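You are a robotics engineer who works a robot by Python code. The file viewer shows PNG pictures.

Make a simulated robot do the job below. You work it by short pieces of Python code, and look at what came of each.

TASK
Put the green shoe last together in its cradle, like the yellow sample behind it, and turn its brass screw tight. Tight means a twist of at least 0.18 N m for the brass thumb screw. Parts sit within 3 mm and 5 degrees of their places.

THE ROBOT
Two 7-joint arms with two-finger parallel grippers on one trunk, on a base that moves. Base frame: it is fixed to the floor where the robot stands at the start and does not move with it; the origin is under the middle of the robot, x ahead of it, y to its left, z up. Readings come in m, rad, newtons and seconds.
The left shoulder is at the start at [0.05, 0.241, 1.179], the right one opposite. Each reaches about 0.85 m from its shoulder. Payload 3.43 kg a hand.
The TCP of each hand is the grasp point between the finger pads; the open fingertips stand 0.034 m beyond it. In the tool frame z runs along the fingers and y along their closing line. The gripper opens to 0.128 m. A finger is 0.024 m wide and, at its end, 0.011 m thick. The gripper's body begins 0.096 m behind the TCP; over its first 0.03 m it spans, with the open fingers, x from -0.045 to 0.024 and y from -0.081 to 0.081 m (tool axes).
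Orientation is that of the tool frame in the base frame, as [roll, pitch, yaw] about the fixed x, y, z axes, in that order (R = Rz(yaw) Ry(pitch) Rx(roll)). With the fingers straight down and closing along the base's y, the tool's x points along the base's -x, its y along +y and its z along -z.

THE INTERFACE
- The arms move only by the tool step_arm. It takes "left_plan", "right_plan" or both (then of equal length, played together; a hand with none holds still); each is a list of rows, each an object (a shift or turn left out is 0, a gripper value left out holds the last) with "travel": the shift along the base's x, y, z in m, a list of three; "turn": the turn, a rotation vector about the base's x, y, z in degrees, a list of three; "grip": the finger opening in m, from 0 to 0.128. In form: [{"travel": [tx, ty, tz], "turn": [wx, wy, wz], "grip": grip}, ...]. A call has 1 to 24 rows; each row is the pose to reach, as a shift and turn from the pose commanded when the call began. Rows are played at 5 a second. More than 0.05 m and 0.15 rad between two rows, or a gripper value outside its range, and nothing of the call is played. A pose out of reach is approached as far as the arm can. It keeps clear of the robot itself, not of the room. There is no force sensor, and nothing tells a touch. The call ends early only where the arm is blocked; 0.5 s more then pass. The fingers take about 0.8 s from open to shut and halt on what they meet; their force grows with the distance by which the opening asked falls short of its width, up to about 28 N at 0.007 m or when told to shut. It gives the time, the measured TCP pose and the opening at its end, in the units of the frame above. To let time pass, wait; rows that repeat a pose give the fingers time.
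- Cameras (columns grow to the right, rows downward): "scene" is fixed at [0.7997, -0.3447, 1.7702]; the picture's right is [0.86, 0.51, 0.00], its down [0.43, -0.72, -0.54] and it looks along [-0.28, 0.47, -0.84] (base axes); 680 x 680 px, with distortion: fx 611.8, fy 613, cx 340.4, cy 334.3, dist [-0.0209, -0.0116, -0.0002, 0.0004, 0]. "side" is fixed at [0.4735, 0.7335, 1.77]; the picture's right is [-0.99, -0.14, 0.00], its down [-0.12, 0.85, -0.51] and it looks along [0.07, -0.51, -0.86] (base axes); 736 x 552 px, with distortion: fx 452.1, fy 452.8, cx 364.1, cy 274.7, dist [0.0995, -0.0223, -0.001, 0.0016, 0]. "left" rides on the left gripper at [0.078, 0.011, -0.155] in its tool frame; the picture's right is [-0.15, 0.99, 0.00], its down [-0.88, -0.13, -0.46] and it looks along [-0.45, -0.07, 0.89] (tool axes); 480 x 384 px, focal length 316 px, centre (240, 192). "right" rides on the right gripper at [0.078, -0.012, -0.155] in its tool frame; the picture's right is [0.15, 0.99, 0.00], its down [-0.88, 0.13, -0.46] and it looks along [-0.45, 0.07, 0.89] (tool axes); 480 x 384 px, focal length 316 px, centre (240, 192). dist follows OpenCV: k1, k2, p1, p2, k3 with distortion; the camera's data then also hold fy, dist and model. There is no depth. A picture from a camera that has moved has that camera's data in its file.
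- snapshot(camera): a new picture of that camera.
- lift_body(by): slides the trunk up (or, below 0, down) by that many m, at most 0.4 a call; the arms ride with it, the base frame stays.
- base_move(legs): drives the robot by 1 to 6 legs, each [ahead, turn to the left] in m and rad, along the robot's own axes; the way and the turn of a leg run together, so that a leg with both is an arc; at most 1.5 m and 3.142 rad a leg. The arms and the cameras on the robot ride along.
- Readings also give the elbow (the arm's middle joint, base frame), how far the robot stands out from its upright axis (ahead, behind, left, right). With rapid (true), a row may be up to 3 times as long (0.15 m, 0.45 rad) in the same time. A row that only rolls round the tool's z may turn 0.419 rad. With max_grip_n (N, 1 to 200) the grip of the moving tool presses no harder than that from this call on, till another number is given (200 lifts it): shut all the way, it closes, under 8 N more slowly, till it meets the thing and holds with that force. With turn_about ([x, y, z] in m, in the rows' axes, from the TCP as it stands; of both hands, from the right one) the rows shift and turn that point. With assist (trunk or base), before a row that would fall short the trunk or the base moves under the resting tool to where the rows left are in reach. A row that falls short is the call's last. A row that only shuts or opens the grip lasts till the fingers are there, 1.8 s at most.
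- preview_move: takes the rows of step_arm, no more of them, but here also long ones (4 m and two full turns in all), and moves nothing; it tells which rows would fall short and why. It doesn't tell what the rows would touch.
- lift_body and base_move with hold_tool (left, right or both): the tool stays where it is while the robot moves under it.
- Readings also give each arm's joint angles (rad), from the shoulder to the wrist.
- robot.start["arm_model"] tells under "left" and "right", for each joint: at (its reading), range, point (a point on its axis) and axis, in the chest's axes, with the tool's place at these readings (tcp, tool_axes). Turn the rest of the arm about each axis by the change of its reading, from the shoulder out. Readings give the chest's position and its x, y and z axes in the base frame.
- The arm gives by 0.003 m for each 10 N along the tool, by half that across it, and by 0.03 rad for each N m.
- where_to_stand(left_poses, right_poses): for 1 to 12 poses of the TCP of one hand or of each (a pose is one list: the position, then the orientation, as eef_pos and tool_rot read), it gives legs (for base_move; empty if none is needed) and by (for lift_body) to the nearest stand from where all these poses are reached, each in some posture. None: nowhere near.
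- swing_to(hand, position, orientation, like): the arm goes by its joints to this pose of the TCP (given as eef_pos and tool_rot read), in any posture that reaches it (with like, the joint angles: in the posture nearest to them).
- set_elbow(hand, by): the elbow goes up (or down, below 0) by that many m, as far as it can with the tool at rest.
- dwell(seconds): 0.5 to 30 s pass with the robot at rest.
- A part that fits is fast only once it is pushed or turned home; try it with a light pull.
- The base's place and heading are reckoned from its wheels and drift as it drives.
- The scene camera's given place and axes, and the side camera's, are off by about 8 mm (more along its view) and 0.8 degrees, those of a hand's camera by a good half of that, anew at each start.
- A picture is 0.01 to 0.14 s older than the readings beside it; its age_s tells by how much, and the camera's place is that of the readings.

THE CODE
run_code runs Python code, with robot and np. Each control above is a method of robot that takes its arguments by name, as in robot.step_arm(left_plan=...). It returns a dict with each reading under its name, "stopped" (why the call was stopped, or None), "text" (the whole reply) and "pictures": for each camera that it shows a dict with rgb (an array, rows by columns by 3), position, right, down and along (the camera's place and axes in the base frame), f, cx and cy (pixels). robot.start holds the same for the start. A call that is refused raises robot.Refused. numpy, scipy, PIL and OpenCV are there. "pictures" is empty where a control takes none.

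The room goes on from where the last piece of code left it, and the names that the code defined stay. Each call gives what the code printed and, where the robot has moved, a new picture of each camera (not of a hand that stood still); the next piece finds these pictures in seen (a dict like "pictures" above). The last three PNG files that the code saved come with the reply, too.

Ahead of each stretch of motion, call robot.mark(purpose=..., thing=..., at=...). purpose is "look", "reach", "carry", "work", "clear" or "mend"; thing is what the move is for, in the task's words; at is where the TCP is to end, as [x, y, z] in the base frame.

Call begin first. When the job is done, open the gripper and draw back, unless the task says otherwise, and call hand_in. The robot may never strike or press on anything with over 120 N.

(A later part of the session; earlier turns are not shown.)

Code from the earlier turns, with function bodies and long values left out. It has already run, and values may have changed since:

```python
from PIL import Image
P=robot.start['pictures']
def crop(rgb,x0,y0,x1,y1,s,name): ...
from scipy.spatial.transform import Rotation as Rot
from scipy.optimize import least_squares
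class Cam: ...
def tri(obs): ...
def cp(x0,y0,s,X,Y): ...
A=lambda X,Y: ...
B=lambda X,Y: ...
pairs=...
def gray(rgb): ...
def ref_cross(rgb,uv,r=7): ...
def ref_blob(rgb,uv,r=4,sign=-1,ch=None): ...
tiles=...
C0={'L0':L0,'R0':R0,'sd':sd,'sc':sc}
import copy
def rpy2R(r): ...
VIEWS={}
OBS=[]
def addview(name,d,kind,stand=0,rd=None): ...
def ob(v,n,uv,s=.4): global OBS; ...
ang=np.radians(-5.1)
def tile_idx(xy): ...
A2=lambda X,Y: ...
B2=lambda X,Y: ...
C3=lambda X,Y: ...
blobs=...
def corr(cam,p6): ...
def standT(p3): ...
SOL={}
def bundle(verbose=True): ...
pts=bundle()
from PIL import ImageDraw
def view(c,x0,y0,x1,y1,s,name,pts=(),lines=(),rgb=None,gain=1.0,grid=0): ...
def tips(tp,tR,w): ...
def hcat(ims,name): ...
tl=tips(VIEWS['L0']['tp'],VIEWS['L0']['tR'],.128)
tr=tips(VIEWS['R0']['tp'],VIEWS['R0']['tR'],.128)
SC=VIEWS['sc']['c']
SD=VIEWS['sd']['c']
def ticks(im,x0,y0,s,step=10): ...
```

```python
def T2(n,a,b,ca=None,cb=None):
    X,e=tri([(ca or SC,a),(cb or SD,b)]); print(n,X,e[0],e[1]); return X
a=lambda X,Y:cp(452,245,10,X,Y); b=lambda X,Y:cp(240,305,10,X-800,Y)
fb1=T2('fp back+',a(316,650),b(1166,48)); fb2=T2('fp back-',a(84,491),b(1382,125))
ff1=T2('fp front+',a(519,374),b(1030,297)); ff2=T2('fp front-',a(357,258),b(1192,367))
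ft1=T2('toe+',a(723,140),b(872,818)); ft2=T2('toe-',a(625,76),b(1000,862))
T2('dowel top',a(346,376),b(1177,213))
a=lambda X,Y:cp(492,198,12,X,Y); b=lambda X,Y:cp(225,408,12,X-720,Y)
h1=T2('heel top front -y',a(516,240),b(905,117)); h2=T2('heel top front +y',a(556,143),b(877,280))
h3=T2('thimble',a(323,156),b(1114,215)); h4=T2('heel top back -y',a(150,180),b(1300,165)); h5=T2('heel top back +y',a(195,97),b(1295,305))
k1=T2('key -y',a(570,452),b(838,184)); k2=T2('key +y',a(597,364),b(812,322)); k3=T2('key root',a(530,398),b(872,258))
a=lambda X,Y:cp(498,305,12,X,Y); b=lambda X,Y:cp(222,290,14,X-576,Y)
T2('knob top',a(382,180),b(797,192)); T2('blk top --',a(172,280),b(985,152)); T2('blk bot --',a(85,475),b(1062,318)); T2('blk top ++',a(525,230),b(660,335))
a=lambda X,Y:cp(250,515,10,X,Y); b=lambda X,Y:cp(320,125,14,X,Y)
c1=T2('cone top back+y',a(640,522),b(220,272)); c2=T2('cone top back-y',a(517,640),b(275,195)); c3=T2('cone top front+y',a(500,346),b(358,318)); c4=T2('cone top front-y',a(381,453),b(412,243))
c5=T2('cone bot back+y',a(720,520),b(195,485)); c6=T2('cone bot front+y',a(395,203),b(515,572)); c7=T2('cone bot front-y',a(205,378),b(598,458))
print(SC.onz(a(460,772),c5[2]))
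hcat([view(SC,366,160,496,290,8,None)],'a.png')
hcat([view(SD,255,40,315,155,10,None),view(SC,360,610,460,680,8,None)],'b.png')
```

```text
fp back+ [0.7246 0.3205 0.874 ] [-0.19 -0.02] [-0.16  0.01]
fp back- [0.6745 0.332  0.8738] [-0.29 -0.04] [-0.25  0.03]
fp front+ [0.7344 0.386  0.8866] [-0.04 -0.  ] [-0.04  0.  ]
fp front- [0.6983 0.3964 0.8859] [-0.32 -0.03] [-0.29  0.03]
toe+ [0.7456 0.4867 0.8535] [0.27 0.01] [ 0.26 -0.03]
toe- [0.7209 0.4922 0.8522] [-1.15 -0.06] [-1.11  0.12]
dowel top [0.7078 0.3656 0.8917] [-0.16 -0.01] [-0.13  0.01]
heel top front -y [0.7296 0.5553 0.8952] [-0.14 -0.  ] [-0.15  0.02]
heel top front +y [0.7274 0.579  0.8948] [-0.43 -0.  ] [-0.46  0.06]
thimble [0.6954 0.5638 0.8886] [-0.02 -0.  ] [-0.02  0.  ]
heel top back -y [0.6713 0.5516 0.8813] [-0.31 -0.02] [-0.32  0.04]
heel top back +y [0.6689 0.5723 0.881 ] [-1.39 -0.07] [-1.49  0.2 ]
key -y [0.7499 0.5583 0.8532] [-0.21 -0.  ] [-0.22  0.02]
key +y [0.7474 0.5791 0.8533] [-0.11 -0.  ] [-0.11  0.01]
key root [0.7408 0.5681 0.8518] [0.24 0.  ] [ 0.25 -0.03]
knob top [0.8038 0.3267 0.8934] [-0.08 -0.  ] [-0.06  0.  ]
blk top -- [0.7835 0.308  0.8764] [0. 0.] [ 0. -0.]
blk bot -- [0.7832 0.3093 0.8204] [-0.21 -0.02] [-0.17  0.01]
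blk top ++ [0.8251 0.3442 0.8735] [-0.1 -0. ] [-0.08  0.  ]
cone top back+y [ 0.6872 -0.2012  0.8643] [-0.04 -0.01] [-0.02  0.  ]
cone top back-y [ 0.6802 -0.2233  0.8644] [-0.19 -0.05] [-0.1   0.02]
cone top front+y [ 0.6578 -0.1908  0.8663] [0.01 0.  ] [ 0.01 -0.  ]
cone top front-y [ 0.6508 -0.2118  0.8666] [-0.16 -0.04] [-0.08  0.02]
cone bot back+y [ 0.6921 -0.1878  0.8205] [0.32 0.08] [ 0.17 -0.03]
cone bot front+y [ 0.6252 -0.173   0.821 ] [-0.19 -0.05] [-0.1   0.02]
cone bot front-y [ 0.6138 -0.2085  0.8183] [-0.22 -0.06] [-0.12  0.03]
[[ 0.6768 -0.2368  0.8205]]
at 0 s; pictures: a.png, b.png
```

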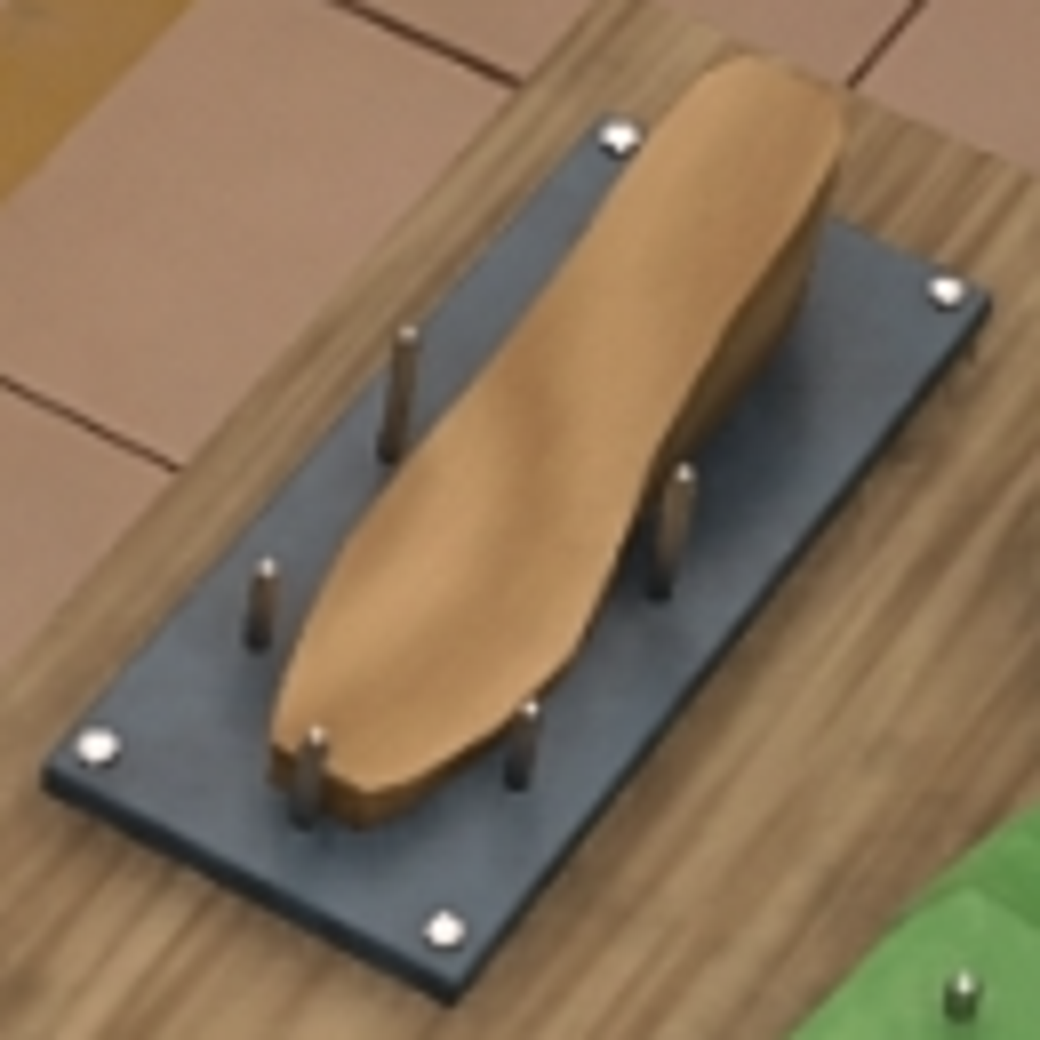

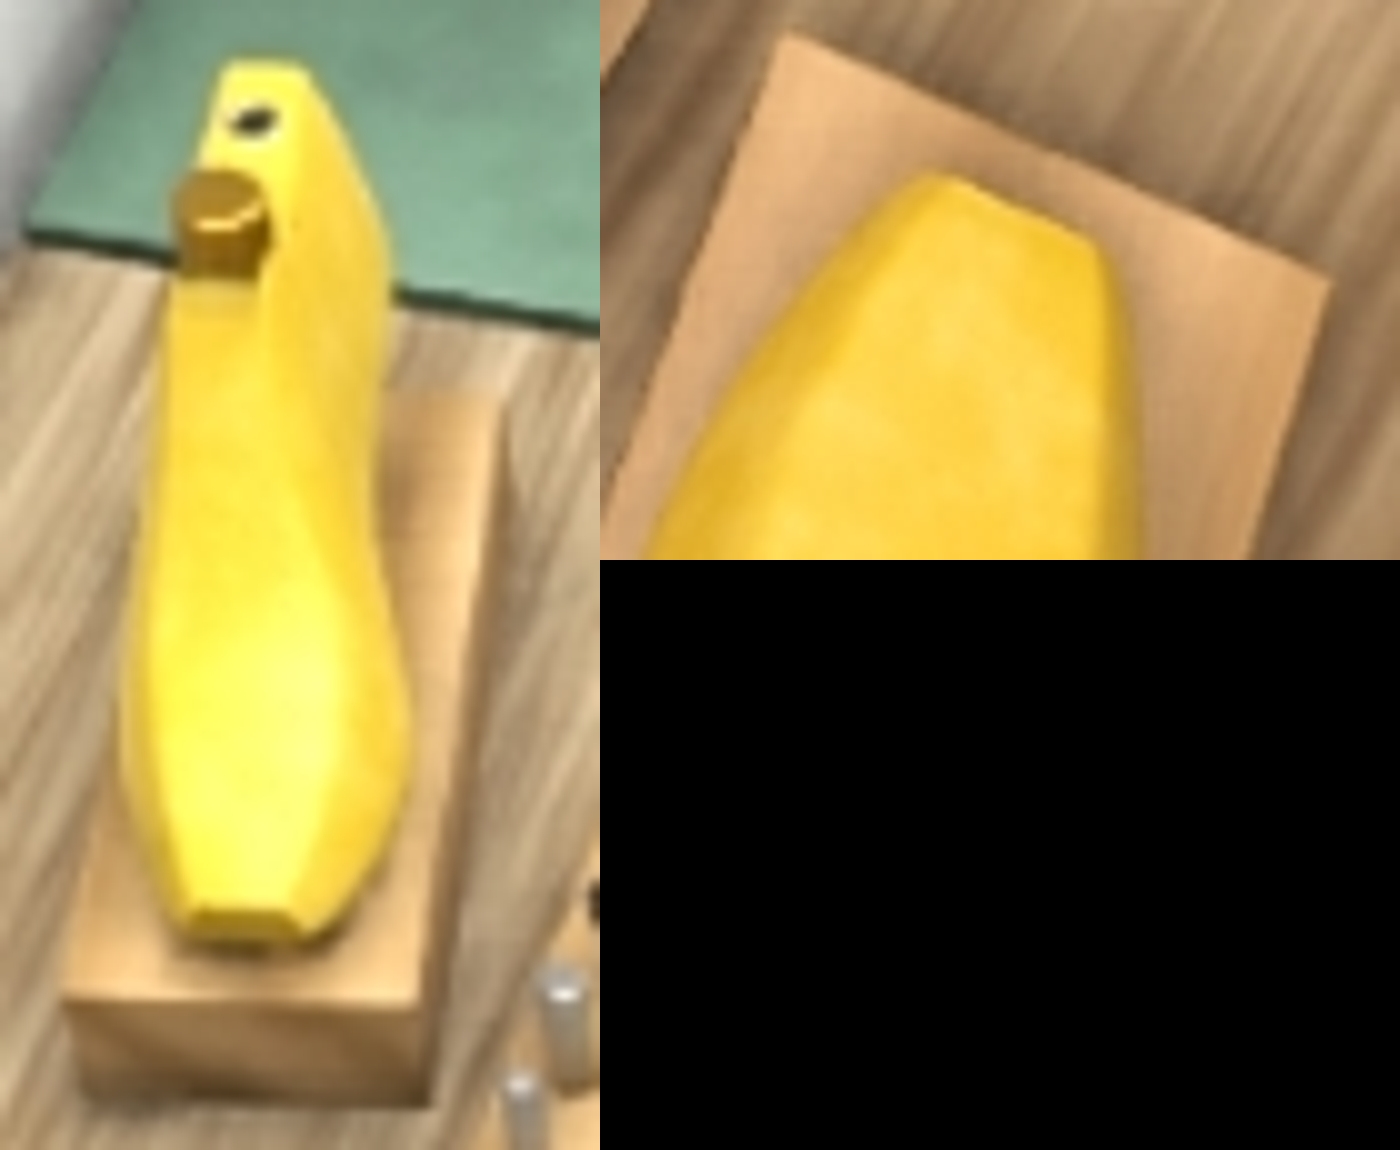

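```python
AM=robot.start['arm_model']
def fk(hand,q):
    m=AM[hand]; R=np.eye(3); t=np.zeros(3); pts=[]
    for i in range(7):
        p=np.array(m['point'][i]); ax=np.array(m['axis'][i]); ax=ax/np.linalg.norm(ax)
        pts.append(R@p+t)
        Ri=Rot.from_rotvec(ax*(q[i]-m['at'][i])).as_matrix()
        t=t+R@(p-Ri@p); R=R@Ri
    return R@np.array(m['tcp'])+t, R@np.array(m['tool_axes']).T, pts
def toolR(yaw,tilt=0,roll=0):
    # yaw: heading of tool x (deg); tilt: tool x raised above horizontal (deg)
    return Rot.from_euler('z',yaw,degrees=True).as_matrix()@Rot.from_euler('y',-tilt,degrees=True).as_matrix()@Rot.from_euler('x',180+roll,degrees=True).as_matrix()
def pose6(p,R): return [float(v) for v in p]+[float(v) for v in Rot.from_matrix(R).as_euler('xyz')]
def ik(hand,p,R,q0=None):
    m=AM[hand]; lo,hi=np.array(m['range']).T; mid=(lo+hi)/2
    q0=np.array(m['at']) if q0 is None else q0
    def f(q):
        a,b,_=fk(hand,q); mg=np.minimum(q-lo,hi-q)
        return np.r_[(a-p)*100,Rot.from_matrix(b@R.T).as_rotvec()*20,.02/(mg[:6]+.1)]
    s=least_squares(f,np.clip(q0,lo+.01,hi-.01),bounds=(lo,hi)); q=s.x
    return q,np.linalg.norm(fk(hand,q)[0]-p),np.minimum(q-lo,hi-q)
LP={'fp_pick':([.722,.415,.865],toolR(-101,-10)),'fp_place':([.548,.455,.88],toolR(85)),'heel_pick':([.70,.565,.885],toolR(5,14)),'heel_place':([.556,.57,.93],toolR(-95)),
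'screw_pick':([.804,.327,.915],toolR(0)),'screw_up':([.804,.327,1.0],toolR(0)),'screw_place':([.552,.51,.98],toolR(0))}
RP={'cone_pick':([.66,-.205,.86],toolR(-18)),'cone_place':([.551,.50,.93],toolR(85)),'cone_above':([.551,.50,1.0],toolR(85))}
print(robot.where_to_stand(left_poses=[pose6(*v) for v in LP.values()],right_poses=[pose6(*v) for v in RP.values()])['text'])
for bx,by,h in [(.24,.34,0),(.26,.36,0),(.26,.38,-5),(.25,.36,3)]:
    print(bx,by,h); Rb=Rot.from_euler('z',h,degrees=True).as_matrix(); c=np.array([bx,by,1.18])
    for hand,PP in(('left',LP),('right',RP)):
        for n,(p,R) in PP.items():
            q0=np.array(AM[hand]['at']); q0[6]=0
            q,e,mg=ik(hand,Rb.T@(np.array(p)-c),Rb.T@R,q0)
            print('  ',n,np.round(q,2),round(e,4),np.round(mg.min(),2),int(mg.argmin()),np.round(fk(hand,q)[2][3],2))
# body front
print(tri([(SC,cp(0,0,4,478,941)),(SD,cp(400,0,3,533,722))]))
```

```text
legs: None
by: None
0.24 0.34 0
   fp_pick [-1.15  2.57  0.89  1.94 -1.5   0.87 -0.52] 0.0719 0.0 0 [0.3 0.4 0.1]
   fp_place [-1.15  2.57  0.9   2.27 -1.52  0.96  3.  ] 0.0131 0.0 0 [0.3 0.4 0.1]
   heel_pick [-1.05  2.46  0.68  2.01 -1.69  0.85  1.37] 0.0 0.1 1 [0.27 0.43 0.11]
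   heel_place [-0.81  2.26  0.65  2.37 -1.43  1.06 -0.42] 0.0 0.14 3 [0.21 0.47 0.13]
   screw_pick [-1.15  2.57  0.99  1.8  -1.33  0.73  1.09] 0.1124 0.0 0 [0.3 0.4 0.1]
   screw_up [-1.15  2.57  1.18  1.74 -1.28  0.93  1.07] 0.091 0.0 0 [0.3  0.39 0.1 ]
   screw_place [-0.88  2.38  0.98  2.34 -1.26  1.19  1.38] 0.0 0.17 3 [0.24 0.44 0.14]
   cone_pick [ 1.14  1.37 -1.32  1.43 -1.63  1.39  0.37] 0.0 0.62 5 [ 0.12 -0.54 -0.03]
   cone_place [ 1.58 -0.27 -1.62  1.47 -1.56  1.52  0.26] 0.0 0.13 1 [ 0.34 -0.14  0.  ]
   cone_above [ 1.83 -0.27 -1.61  1.46 -1.31  1.49  0.23] 0.0 0.13 1 [ 0.33 -0.14  0.07]
0.26 0.36 0
   fp_pick [-1.15  2.57  0.91  1.99 -1.52  0.86 -0.46] 0.077 0.0 0 [0.3 0.4 0.1]
   fp_place [-1.15  2.57  0.92  2.3  -1.49  0.93  3.  ] 0.0225 0.0 0 [0.3 0.4 0.1]
   heel_pick [-1.06  2.48  0.72  2.09 -1.74  0.89  1.48] 0.0 0.08 1 [0.28 0.42 0.11]
   heel_place [-0.85  2.31  0.72  2.44 -1.45  1.05 -0.29] 0.0 0.08 3 [0.22 0.46 0.13]
   screw_pick [-1.15  2.57  1.01  1.85 -1.35  0.72  1.15] 0.1168 0.0 1 [0.3 0.4 0.1]
   screw_up [-1.15  2.57  1.2   1.79 -1.29  0.92  1.13] 0.0949 0.0 1 [0.3  0.39 0.1 ]
   screw_place [-0.93  2.43  1.07  2.39 -1.27  1.2   1.5 ] 0.0 0.12 3 [0.25 0.43 0.14]
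   cone_pick [ 0.98  1.43 -1.16  1.44 -1.63  1.39  0.32] 0.0 0.62 5 [ 0.11 -0.55 -0.03]
   cone_place [ 1.62 -0.22 -1.65  1.61 -1.53  1.48  0.35] 0.0 0.18 1 [ 0.35 -0.15  0.01]
   cone_above [ 1.87 -0.21 -1.63  1.6  -1.28  1.45  0.3 ] 0.0 0.19 1 [ 0.34 -0.16  0.09]
0.26 0.38 -5
   fp_pick [-1.15  2.57  0.9   1.98 -1.5   0.9  -0.39] 0.0671 0.0 0 [0.3 0.4 0.1]
   fp_place [-1.15  2.57  0.9   2.28 -1.43  0.93  3.  ] 0.0219 0.0 0 [0.3 0.4 0.1]
   heel_pick [-1.02  2.44  0.67  2.16 -1.78  0.9   1.59] 0.0 0.13 1 [0.27 0.43 0.11]
   heel_place [-0.82  2.27  0.69  2.5  -1.48  1.05 -0.17] 0.0001 0.01 3 [0.21 0.47 0.13]
   screw_pick [-1.15  2.57  0.99  1.82 -1.33  0.75  1.2 ] 0.1024 0.0 1 [0.3 0.4 0.1]
   screw_up [-1.15  2.57  1.19  1.76 -1.28  0.97  1.18] 0.082 0.0 0 [0.3  0.39 0.1 ]
   screw_place [-0.91  2.41  1.06  2.44 -1.27  1.19  1.61] 0.0 0.08 3 [0.25 0.43 0.14]
   cone_pick [ 1.28  1.28 -1.46  1.3  -1.61  1.39  0.24] 0.0 0.62 5 [ 0.15 -0.53 -0.03]
   cone_place [ 1.6  -0.24 -1.64  1.62 -1.54  1.49  0.29] 0.0 0.16 1 [ 0.35 -0.15  0.01]
   cone_above [ 1.87 -0.24 -1.62  1.61 -1.28  1.45  0.25] 0.0 0.17 1 [ 0.33 -0.15  0.09]
0.25 0.36 3
   fp_pick [-1.15  2.57  0.92  1.99 -1.53  0.82 -0.5 ] 0.0915 0.0 0 [0.3 0.4 0.1]
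   fp_place [-1.15  2.57  0.93  2.3  -1.53  0.91  3.  ] 0.0291 0.0 1 [0.3 0.4 0.1]
   heel_pick [-1.12  2.54  0.79  2.   -1.7   0.9   1.41] 0.0001 0.02 1 [0.29 0.4  0.1 ]
   heel_place [-0.92  2.37  0.79  2.35 -1.42  1.06 -0.35] 0.0 0.16 3 [0.24 0.45 0.13]
   screw_pick [-1.15  2.57  1.01  1.86 -1.36  0.67  1.12] 0.1361 0.0 1 [0.3 0.4 0.1]
   screw_up [-1.15  2.57  1.19  1.81 -1.3   0.85  1.1 ] 0.1127 0.0 1 [0.3  0.39 0.1 ]
   screw_place [-1.    2.48  1.12  2.31 -1.28  1.23  1.45] 0.0 0.08 1 [0.27 0.42 0.13]
   cone_pick [ 0.91  1.49 -1.12  1.44 -1.59  1.35  0.31] 0.0 0.65 5 [ 0.09 -0.55 -0.02]
   cone_place [ 1.65 -0.16 -1.68  1.63 -1.5   1.45  0.35] 0.0 0.24 1 [ 0.35 -0.17  0.02]
   cone_above [ 1.88 -0.16 -1.65  1.62 -1.27  1.43  0.31] 0.0 0.24 1 [ 0.34 -0.17  0.09]
(array([0.1026, 0.0972, 0.939 ]), [array([-1.33, -0.73]), array([-1.24,  0.5 ])])
at 0 s; pictures: scene, side
```

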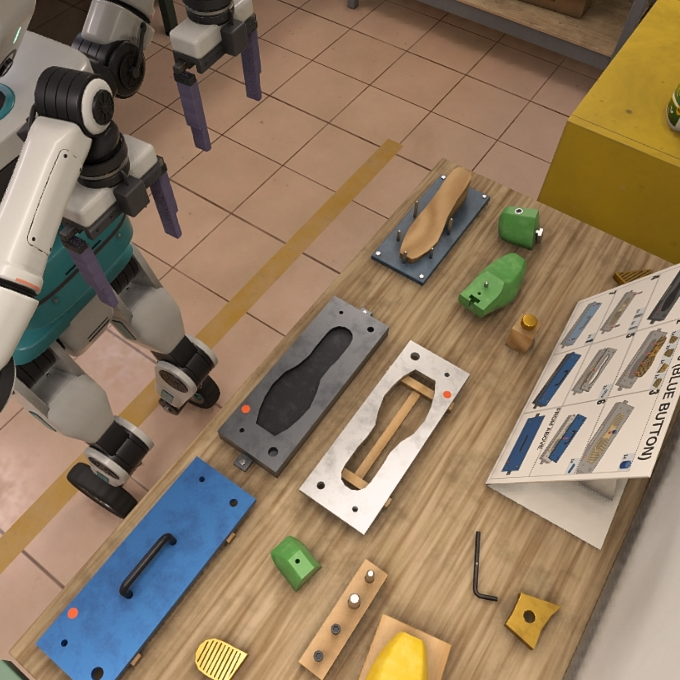

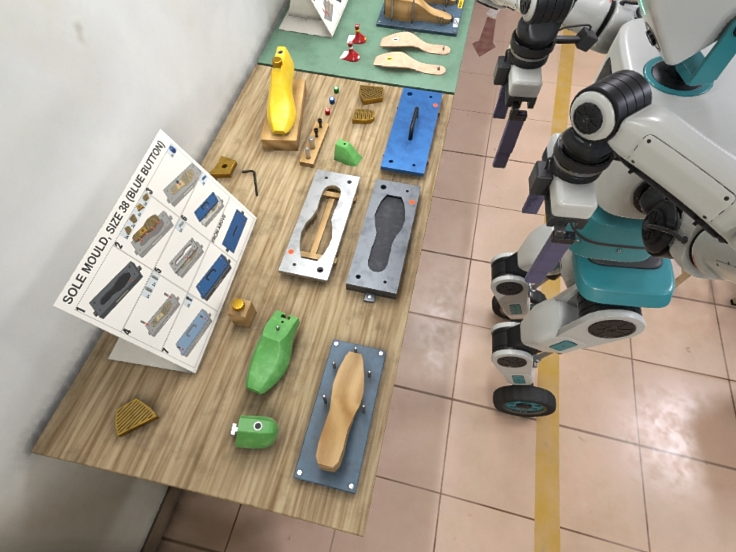

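```python
def wts(l=(),r=()):
    kw={}
    if l: kw['left_poses']=[pose6(*LP[n]) for n in l]
    if r: kw['right_poses']=[pose6(*RP[n]) for n in r]
    o=robot.where_to_stand(**kw); 
    x=y=h=0
    for a,t in (o['legs'] or []):
        x+=a*np.cos(h+t/2); y+=a*np.sin(h+t/2); h+=t
    print(l,r,o['legs'],o['by'],np.round([x,y,np.degrees(h)],3))
wts(list(LP)); wts([],list(RP)); wts(['fp_pick','fp_place','heel_pick','heel_place'],list(RP)); wts(['screw_pick']); wts([],['cone_place']); wts(['fp_pick','fp_place','heel_pick','heel_place'])
def survey(bx,by,h,z=1.18):
    print(bx,by,h); Rb=Rot.from_euler('z',h,degrees=True).as_matrix(); c=np.array([bx,by,z])
    for hand,PP in(('left',LP),('right',RP)):
        for n,(p,R) in PP.items():
            q0=np.array([1.6,.5,-1.5,1.6,-1.5,1.5,0])
            q,e,mg=ik(hand,Rb.T@(np.array(p)-c),Rb.T@R,q0)
            print('  ',n,np.round(q,2),round(e,4),np.round(mg.min(),2),int(mg.argmin()),np.round(fk(hand,q)[2][3],2))
survey(.24,.34,0); survey(.26,.36,0)
```

```text
['fp_pick', 'fp_place', 'heel_pick', 'heel_place', 'screw_pick', 'screw_up', 'screw_place'] () [[0.225, 0.0], [0.0, -0.262]] 0.0 [  0.225   0.    -15.011]
[] ['cone_pick', 'cone_place', 'cone_above'] [[0.0, 0.927], [0.375, 0.0], [0.0, -0.665]] 0.0 [ 0.225  0.3   15.011]
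['fp_pick', 'fp_place', 'heel_pick', 'heel_place'] ['cone_pick', 'cone_place', 'cone_above'] [[0.0, 0.785], [0.3182, 0.0], [0.0, -0.262]] 0.0 [ 0.225  0.225 29.966]
['screw_pick'] () [[0.225, 0.0], [0.0, -0.262]] 0.0 [  0.225   0.    -15.011]
[] ['cone_place'] [[0.0, 1.03], [0.4373, 0.0], [0.0, -1.03]] 0.0 [0.225 0.375 0.   ]
['fp_pick', 'fp_place', 'heel_pick', 'heel_place'] () [[0.225, 0.0]] 0.0 [0.225 0.    0.   ]
0.24 0.34 0
   fp_pick [ 1.6   0.24 -1.87  1.47 -1.61  1.43 -0.53] 0.0 0.58 5 [0.36 0.3  0.  ]
   fp_place [ 0.99  0.61 -1.23  2.27 -1.95  1.85  3.  ] 0.0 0.0 6 [ 0.27  0.4  -0.14]
   heel_pick [ 1.49  0.92 -1.69  2.01 -1.93  1.34  1.24] 0.0 0.5 3 [ 0.25  0.48 -0.02]
   heel_place [ 1.7   1.1  -1.77  2.37 -1.59  1.47 -0.39] 0.0 0.14 3 [0.21 0.51 0.02]
   screw_pick [ 1.58 -0.05 -1.72  0.83 -1.46  1.47  0.88] 0.0 0.35 1 [ 0.36  0.2  -0.  ]
   screw_up [ 1.77 -0.07 -1.78  0.81 -1.28  1.55  0.86] 0.0 0.34 1 [0.35 0.2  0.06]
   screw_place [ 1.92  0.86 -1.8   2.34 -1.38  1.44  1.45] 0.0 0.17 3 [0.26 0.46 0.07]
   cone_pick [ 1.14  1.37 -1.32  1.43 -1.63  1.39  0.37] 0.0 0.62 5 [ 0.12 -0.54 -0.03]
   cone_place [ 1.58 -0.27 -1.62  1.47 -1.56  1.52  0.26] 0.0 0.13 1 [ 0.34 -0.14  0.  ]
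   cone_above [ 1.83 -0.27 -1.61  1.46 -1.31  1.49  0.23] 0.0 0.13 1 [ 0.33 -0.14  0.07]
0.26 0.36 0
   fp_pick [ 1.6   0.21 -1.88  1.52 -1.6   1.43 -0.45] 0.0 0.58 5 [0.36 0.29 0.  ]
   fp_place [ 0.81  0.49 -1.1   2.3  -2.06  2.01  3.  ] 0.0022 0.0 5 [ 0.26  0.37 -0.19]
   heel_pick [ 1.51  0.89 -1.73  2.09 -1.95  1.35  1.34] 0.0 0.43 3 [ 0.26  0.47 -0.02]
   heel_place [ 1.71  1.04 -1.78  2.44 -1.59  1.46 -0.27] 0.0 0.08 3 [0.22 0.5  0.02]
   screw_pick [ 1.58 -0.06 -1.72  0.91 -1.47  1.46  0.97] 0.0 0.34 1 [0.36 0.2  0.  ]
   screw_up [ 1.78 -0.08 -1.77  0.89 -1.28  1.54  0.94] 0.0 0.33 1 [0.35 0.2  0.06]
   screw_place [ 1.93  0.79 -1.79  2.39 -1.37  1.42  1.56] 0.0 0.12 3 [0.27 0.45 0.08]
   cone_pick [ 0.98  1.43 -1.16  1.44 -1.63  1.39  0.32] 0.0 0.62 5 [ 0.11 -0.55 -0.03]
   cone_place [ 1.62 -0.22 -1.65  1.61 -1.53  1.48  0.35] 0.0 0.18 1 [ 0.35 -0.15  0.01]
   cone_above [ 1.87 -0.21 -1.63  1.6  -1.28  1.45  0.3 ] 0.0 0.19 1 [ 0.34 -0.16  0.09]
at 0 s; pictures: scene, side
```

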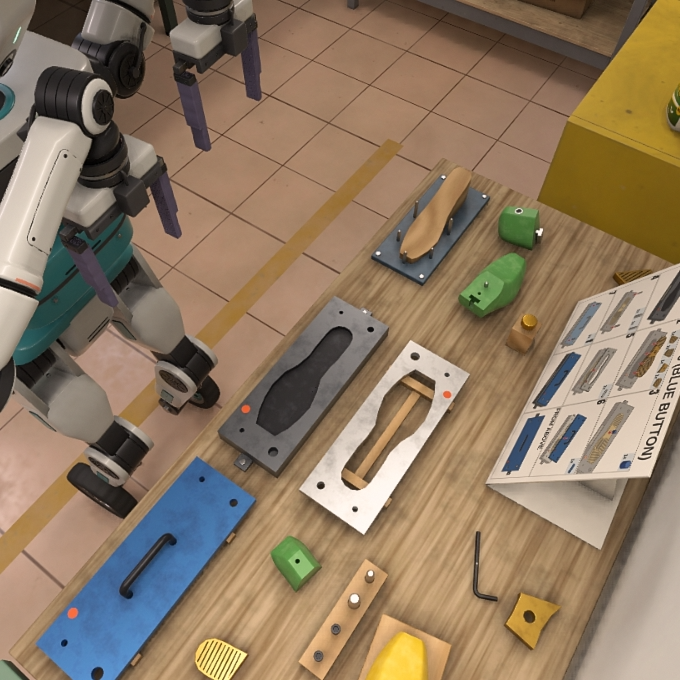

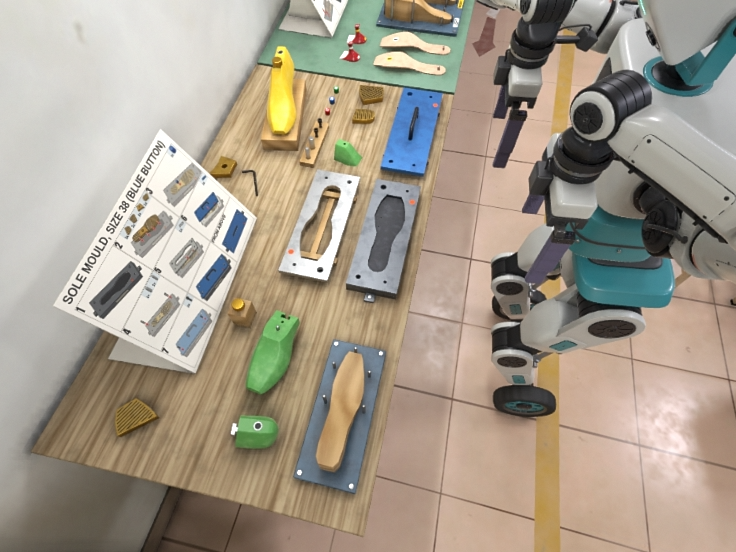

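```python
T2('board front -y',(487,485),(256,218)); T2('board front +y',(579,301),(195,373)); T2('board top -y',(650,475),(161,130))
print(SD.onz([(53,306)],1.1), SD.onz([(53,306)],1.05))
LP['cone_pick']=([.66,-.205,.86],toolR(162)); LP['cone_up']=([.66,-.205,.97],toolR(162)); LP['cone_place']=([.551,.50,.93],toolR(-95))
RPs=RP; RP={}
wts(list(LP))
survey(.224,-.024,-12); survey(.235,-.03,-15)
```

```text
board front -y [0.855  0.0477 0.8226] [-0.9  -0.13] [-0.56  0.01]
board front +y [0.8702 0.4662 0.8257] [-0.57  0.  ] [-0.53  0.03]
board top -y [1.0012 0.0431 1.0831] [-2.11 -0.09] [-1.2  -0.26]
[[1.0045 0.4664 1.1   ]] [[1.0452 0.4465 1.05  ]]
['fp_pick', 'fp_place', 'heel_pick', 'heel_place', 'screw_pick', 'screw_up', 'screw_place', 'cone_pick', 'cone_up', 'cone_place'] () [[0.225, 0.0], [0.0, -0.524]] 0.0 [  0.225   0.    -30.023]
0.224 -0.024 -12
   fp_pick [ 1.06  1.43 -1.26  1.69 -1.83  1.43 -1.28] 0.0 0.58 5 [ 0.11  0.55 -0.02]
   fp_place [ 0.77  2.06 -1.31  2.07 -1.46  1.    1.72] 0.0 0.44 3 [-0.04  0.52  0.1 ]
   heel_pick [ 0.55  1.79 -1.    1.44 -1.3   0.92 -0.05] 0.0 0.78 1 [0.03 0.55 0.05]
   heel_place [ 0.83  2.09 -1.28  1.68 -1.25  1.17 -1.86] 0.0 0.48 1 [-0.05  0.52  0.1 ]
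   screw_pick [ 1.59  1.13 -1.7   1.37 -1.54  1.47  0.44] 0.0 0.54 5 [0.2  0.51 0.  ]
   screw_up [ 1.91  1.11 -1.88  1.36 -1.43  1.6   0.43] 0.0 0.41 5 [0.2  0.51 0.05]
   screw_place [ 0.97  2.15 -1.17  1.91 -1.31  1.36 -0.  ] 0.0 0.41 1 [-0.07  0.51  0.09]
   cone_pick [ 1.45 -0.1  -1.7   1.14 -1.63  1.42 -1.99] 0.0 0.3 1 [ 0.35  0.19 -0.04]
   cone_up [ 1.74 -0.1  -1.72  1.18 -1.35  1.48 -1.99] 0.0 0.31 1 [0.35 0.19 0.05]
   cone_place [ 0.91  2.12 -1.28  1.95 -1.36  1.19 -1.61] 0.0 0.44 1 [-0.06  0.52  0.09]
0.235 -0.03 -15
   fp_pick [ 0.59  1.57 -0.85  1.76 -1.79  1.36 -1.27] 0.0 0.64 5 [ 0.07  0.55 -0.01]
   fp_place [ 0.83  2.17 -1.44  2.1  -1.44  0.95  1.66] 0.0 0.39 1 [-0.07  0.51  0.11]
   heel_pick [ 0.62  1.89 -1.19  1.47 -1.18  0.84 -0.13] 0.0 0.67 1 [0.01 0.54 0.07]
   heel_place [ 0.91  2.18 -1.4   1.69 -1.23  1.15 -1.92] 0.0 0.39 1 [-0.07  0.51  0.1 ]
   screw_pick [ 1.54  1.27 -1.62  1.47 -1.57  1.49  0.46] 0.0 0.52 5 [ 0.16  0.53 -0.  ]
   screw_up [ 1.93  1.25 -1.87  1.46 -1.47  1.63  0.45] 0.0 0.37 5 [0.16 0.53 0.04]
   screw_place [ 1.14  2.25 -1.31  1.92 -1.35  1.41 -0.05] 0.0 0.32 1 [-0.11  0.5   0.08]
   cone_pick [ 1.49 -0.   -1.74  1.29 -1.6   1.39 -1.89] 0.0 0.4 1 [ 0.36  0.22 -0.03]
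   cone_up [ 1.78  0.   -1.76  1.33 -1.32  1.44 -1.9 ] 0.0 0.4 1 [0.35 0.22 0.06]
   cone_place [ 1.02  2.23 -1.41  1.96 -1.36  1.19 -1.67] 0.0 0.34 1 [-0.1   0.5   0.09]
at 0 s; pictures: scene, side
```

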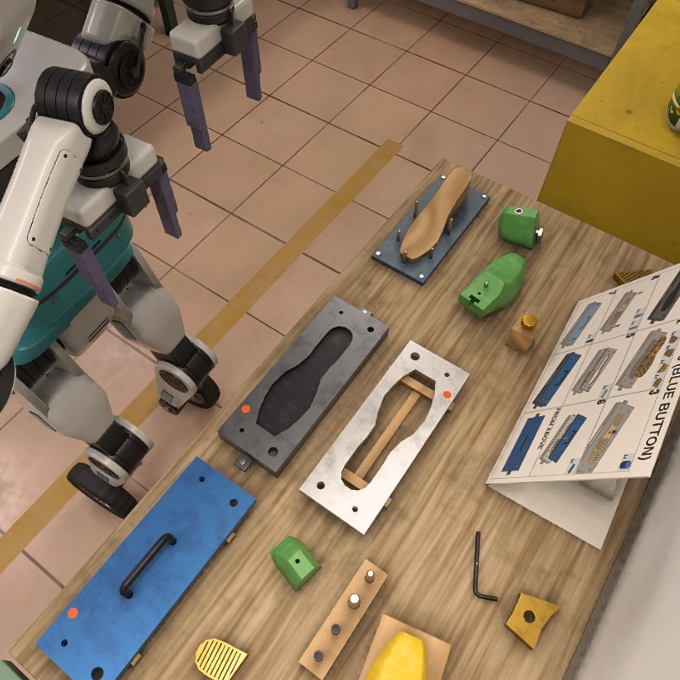

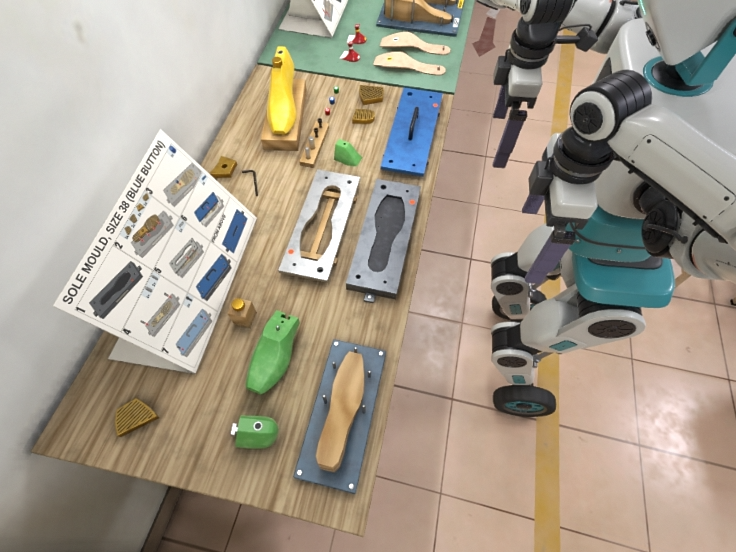

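```python
def rowsfrom(p0,R0,poses):
    return [dict(travel=[float(v) for v in np.array(p)-p0],turn=[float(v) for v in np.degrees(Rot.from_matrix(R@R0.T).as_rotvec())]) for p,R in poses]
pL=np.array(robot.start['left_eef_pos']); RL=rpy2R(robot.start['left_tool_rot'])
pR=np.array(robot.start['right_eef_pos']); RR=rpy2R(robot.start['right_tool_rot'])
def hyp(bx,by,h,seq):
    Rb=Rot.from_euler('z',h,degrees=True).as_matrix()
    ps=[(Rb.T@(np.array(p)-[bx,by,0]),Rb.T@R) for p,R in seq]
    rows=rowsfrom(pL,RL,ps)
    o=robot.preview_move(left_plan=rows,right_plan=[dict(travel=[-.05,-.3,0])]*len(rows)); print(o['text'])
    return o
up=lambda n,dz=.1:(np.array(LP[n][0])+[0,0,dz],LP[n][1])
seq=[up('fp_pick'),LP['fp_pick'],up('fp_pick'),([.63,.44,.98],toolR(-8)),up('fp_place'),LP['fp_place'],up('fp_place'),up('heel_pick'),LP['heel_pick'],up('heel_pick'),up('heel_place'),LP['heel_place'],up('heel_place'),up('cone_pick',.15),LP['cone_pick'],up('cone_pick',.15),up('cone_place'),LP['cone_place']]
o=hyp(.223,-.029,-15,seq); print(o.keys())
```

```text
left hand would fall short: row 4, 5, 6, 7, 8, 9, 10, 11 (row 4: joint 7 at its end (1 is at the shoulder); short by 0.064 m and 3.054 rad; another posture of the arm reaches the last pose; with assist the robot looks for a place from which the rows are in reach)
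dict_keys(['stopped', 'text', 'left hand would fall short', 'pictures'])
at 0 s; pictures: scene, side
```

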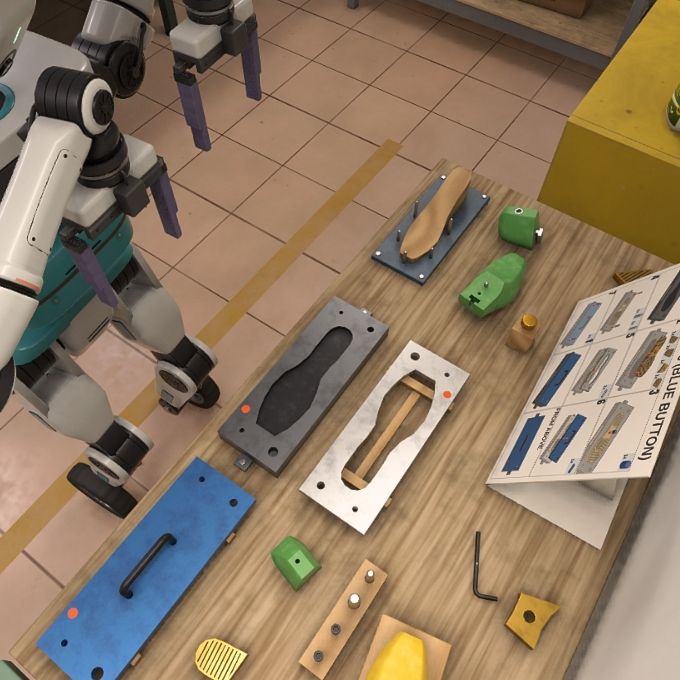

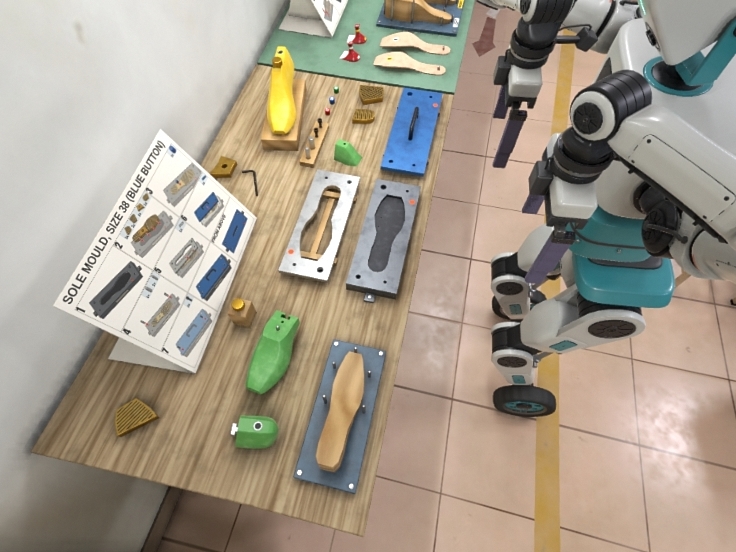

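```python
def rowsfrom(p0,R0,poses):
    rows=[]; prev=np.zeros(3)
    for ps in poses:
        p,R=ps[:2]
        v=Rot.from_matrix(R@R0.T).as_rotvec(); n=np.linalg.norm(v)
        if n>1e-6:
            c=[v*(1+k*2*np.pi/n) for k in(-1,0,1)]; v=min(c,key=lambda w:np.linalg.norm(w-prev))
        prev=v
        r=dict(travel=[float(x) for x in np.array(p)-p0],turn=[float(x) for x in np.degrees(v)])
        if len(ps)>2 and ps[2] is not None: r['grip']=float(ps[2])
        rows.append(r)
    return rows
o=hyp(.223,-.029,-15,seq)
o=hyp(.223,-.029,-15,[up('fp_pick'),LP['fp_pick'],up('cone_place'),up('cone_pick',.15),LP['cone_pick'],up('cone_pick',.15),up('cone_place'),LP['cone_place'],up('cone_place'),LP['screw_up'],LP['screw_pick'],LP['screw_up'],LP['screw_place']])
o=hyp(.21,-.02,-12,[up('fp_pick'),LP['fp_pick'],up('cone_place'),up('cone_pick',.15),LP['cone_pick'],up('cone_pick',.15),up('cone_place'),LP['cone_place'],up('cone_place'),LP['screw_up'],LP['screw_pick'],LP['screw_up'],LP['screw_place']])
```

```text
every row is in reach
left hand would fall short: row 4, 5, 6, 7, 9 (row 4: joint 1, 2 at its end (1 is at the shoulder); short by 0.182 m and 0.471 rad; another posture of the arm reaches the last pose; with assist the robot looks for a place from which the rows are in reach)
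left hand would fall short: row 4, 5, 6, 7 (row 4: joint 1, 2 at its end (1 is at the shoulder); short by 0.215 m and 0.524 rad; another posture of the arm reaches the last pose; with assist the robot looks for a place from which the rows are in reach)
at 0 s; pictures: scene, side
```

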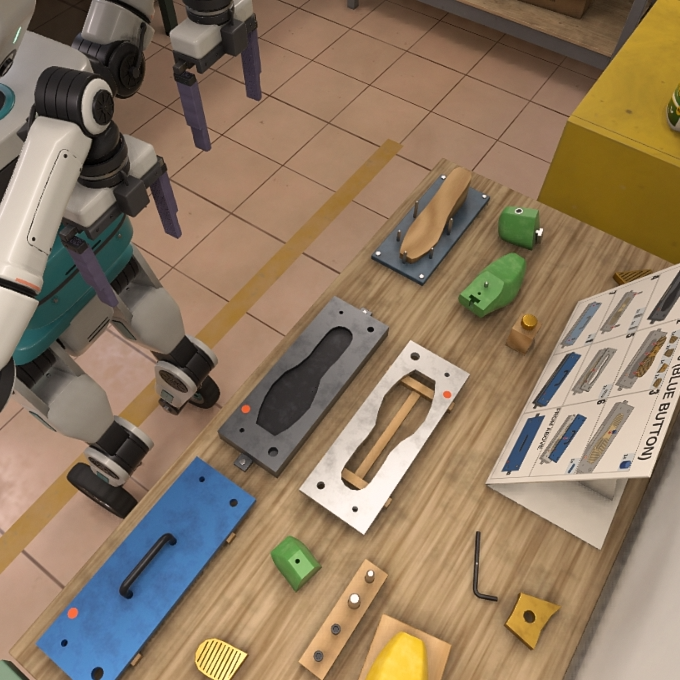

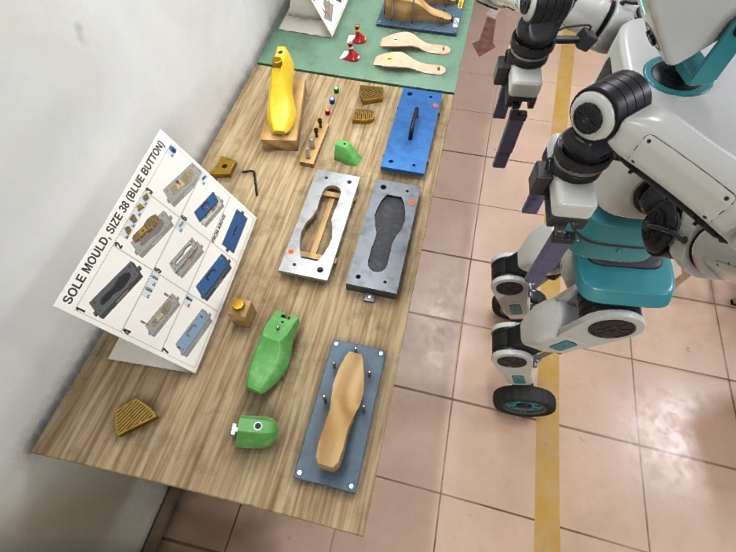

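```python
robot.mark(purpose='reach',thing='green shoe last forepart',at=[0.722,0.415,0.865])
r=robot.base_move(legs=[[0.225,-0.262]])
print(r['text'])
```

```text
time: 2.0
left_eef_pos: [0.5456, 0.1628, 1.1681]
left_tool_rot: [3.141, -0.001, 2.89]
left_gripper_width: 0.128
left_joint angles: [0.051, 2.222, 0.609, 2.208, -0.674, 1.609, -2.29]
left_elbow: [0.3986, 0.425, 1.377]
right_eef_pos: [0.5171, -0.1174, 1.1306]
right_tool_rot: [3.142, -0.001, 2.892]
right_gripper_width: 0.1279
right_joint angles: [1.777, 0.209, -1.136, 1.894, -1.204, 1.943, -1.344]
right_elbow: [0.4899, -0.3946, 1.249]
trunk travel left (down, up): [-0.35, 0.051]
robot x, y, heading: [0.2234, -0.0283, -0.256]
stands out: [0.411, 0.28, 0.554, 0.349]
chest position: [0.2252, -0.0287, 1.1796]
chest axes: [[0.9684, -0.2494, -0.0005], [0.2494, 0.9684, 0.0001], [0.0004, -0.0002, 1.0]]
at 2 s; pictures: scene, right, left, side
```

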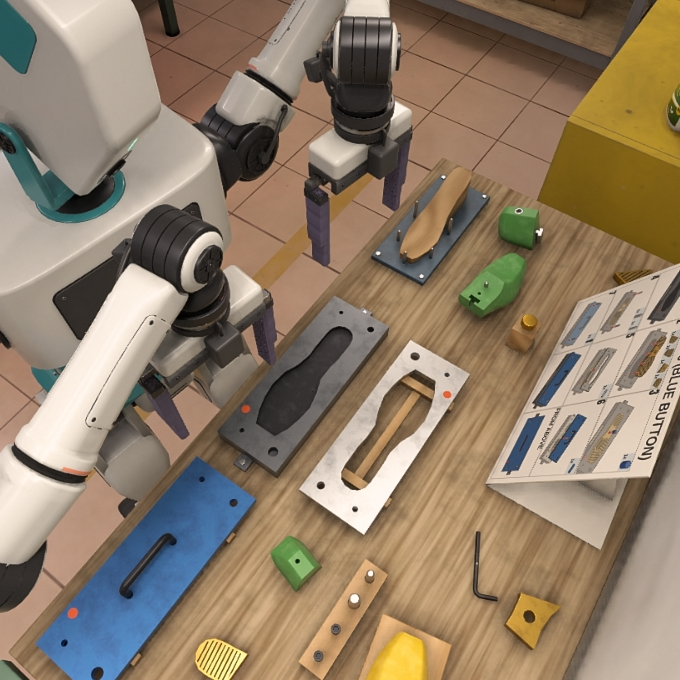

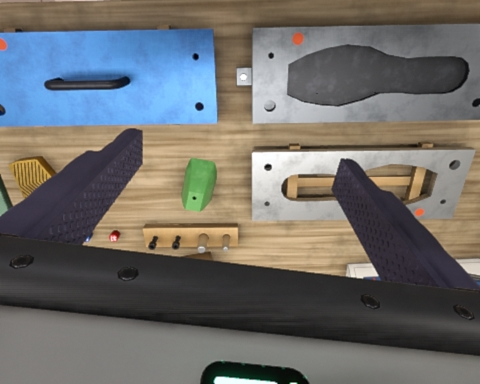

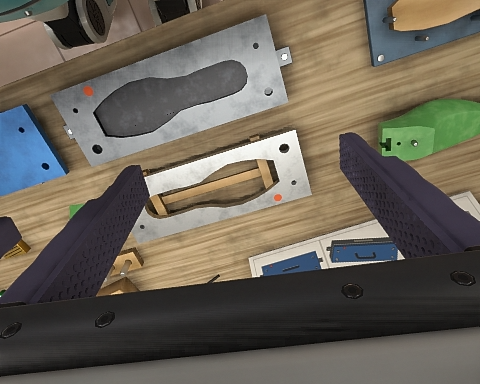

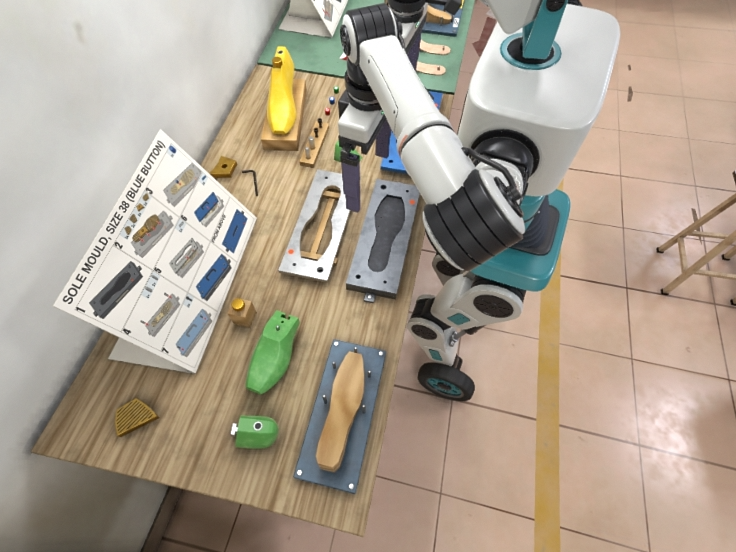

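```python
addview('L1',seen['left'],'left',1,r); addview('R1',seen['right'],'right',1,r)
RD=r
for v in('L0','L1','R0','R1'):
    V=VIEWS[v]; print(v,V['tR'].T@(V['cam'].p-V['tp']),np.round(Rot.from_matrix(V['tR'].T@V['cam'].R).as_rotvec(),4))
def cur(v):
    V=VIEWS[v]
    return V['c'] if 'c' in V else corr(V['cam'],SOL[V['kind']])
PT=lambda n:SOL[('p',n)]
def showpts(v,names,name,s=3,box=None,gain=1):
    c=cur(v); H,W=c.rgb.shape[:2]; box=box or (0,0,W,min(H,290))
    im=view(c,*box,s,None,pts=[PT(n) for n in names],gain=gain); d=ImageDraw.Draw(im)
    for n in names:
        p=(c.proj(PT(n))[0]-box[:2]+.5)*s; d.text((p[0]+6,p[1]+4),n,fill='cyan')
    if name: im.save(name)
    return im
showpts('L1',pts,'a.png'); showpts('R1',pts,'b.png')
```

```text
L0 [ 0.0771  0.0113 -0.1528] [-0.3507 -0.4045  1.6805]
L1 [ 0.0773  0.0106 -0.1538] [-0.3506 -0.4057  1.6839]
R0 [ 0.079  -0.0126 -0.1554] [-0.3884 -0.3358  1.3968]
R1 [ 0.0785 -0.0122 -0.1539] [-0.3902 -0.3378  1.3978]
at 2 s; pictures: a.png, b.png
```

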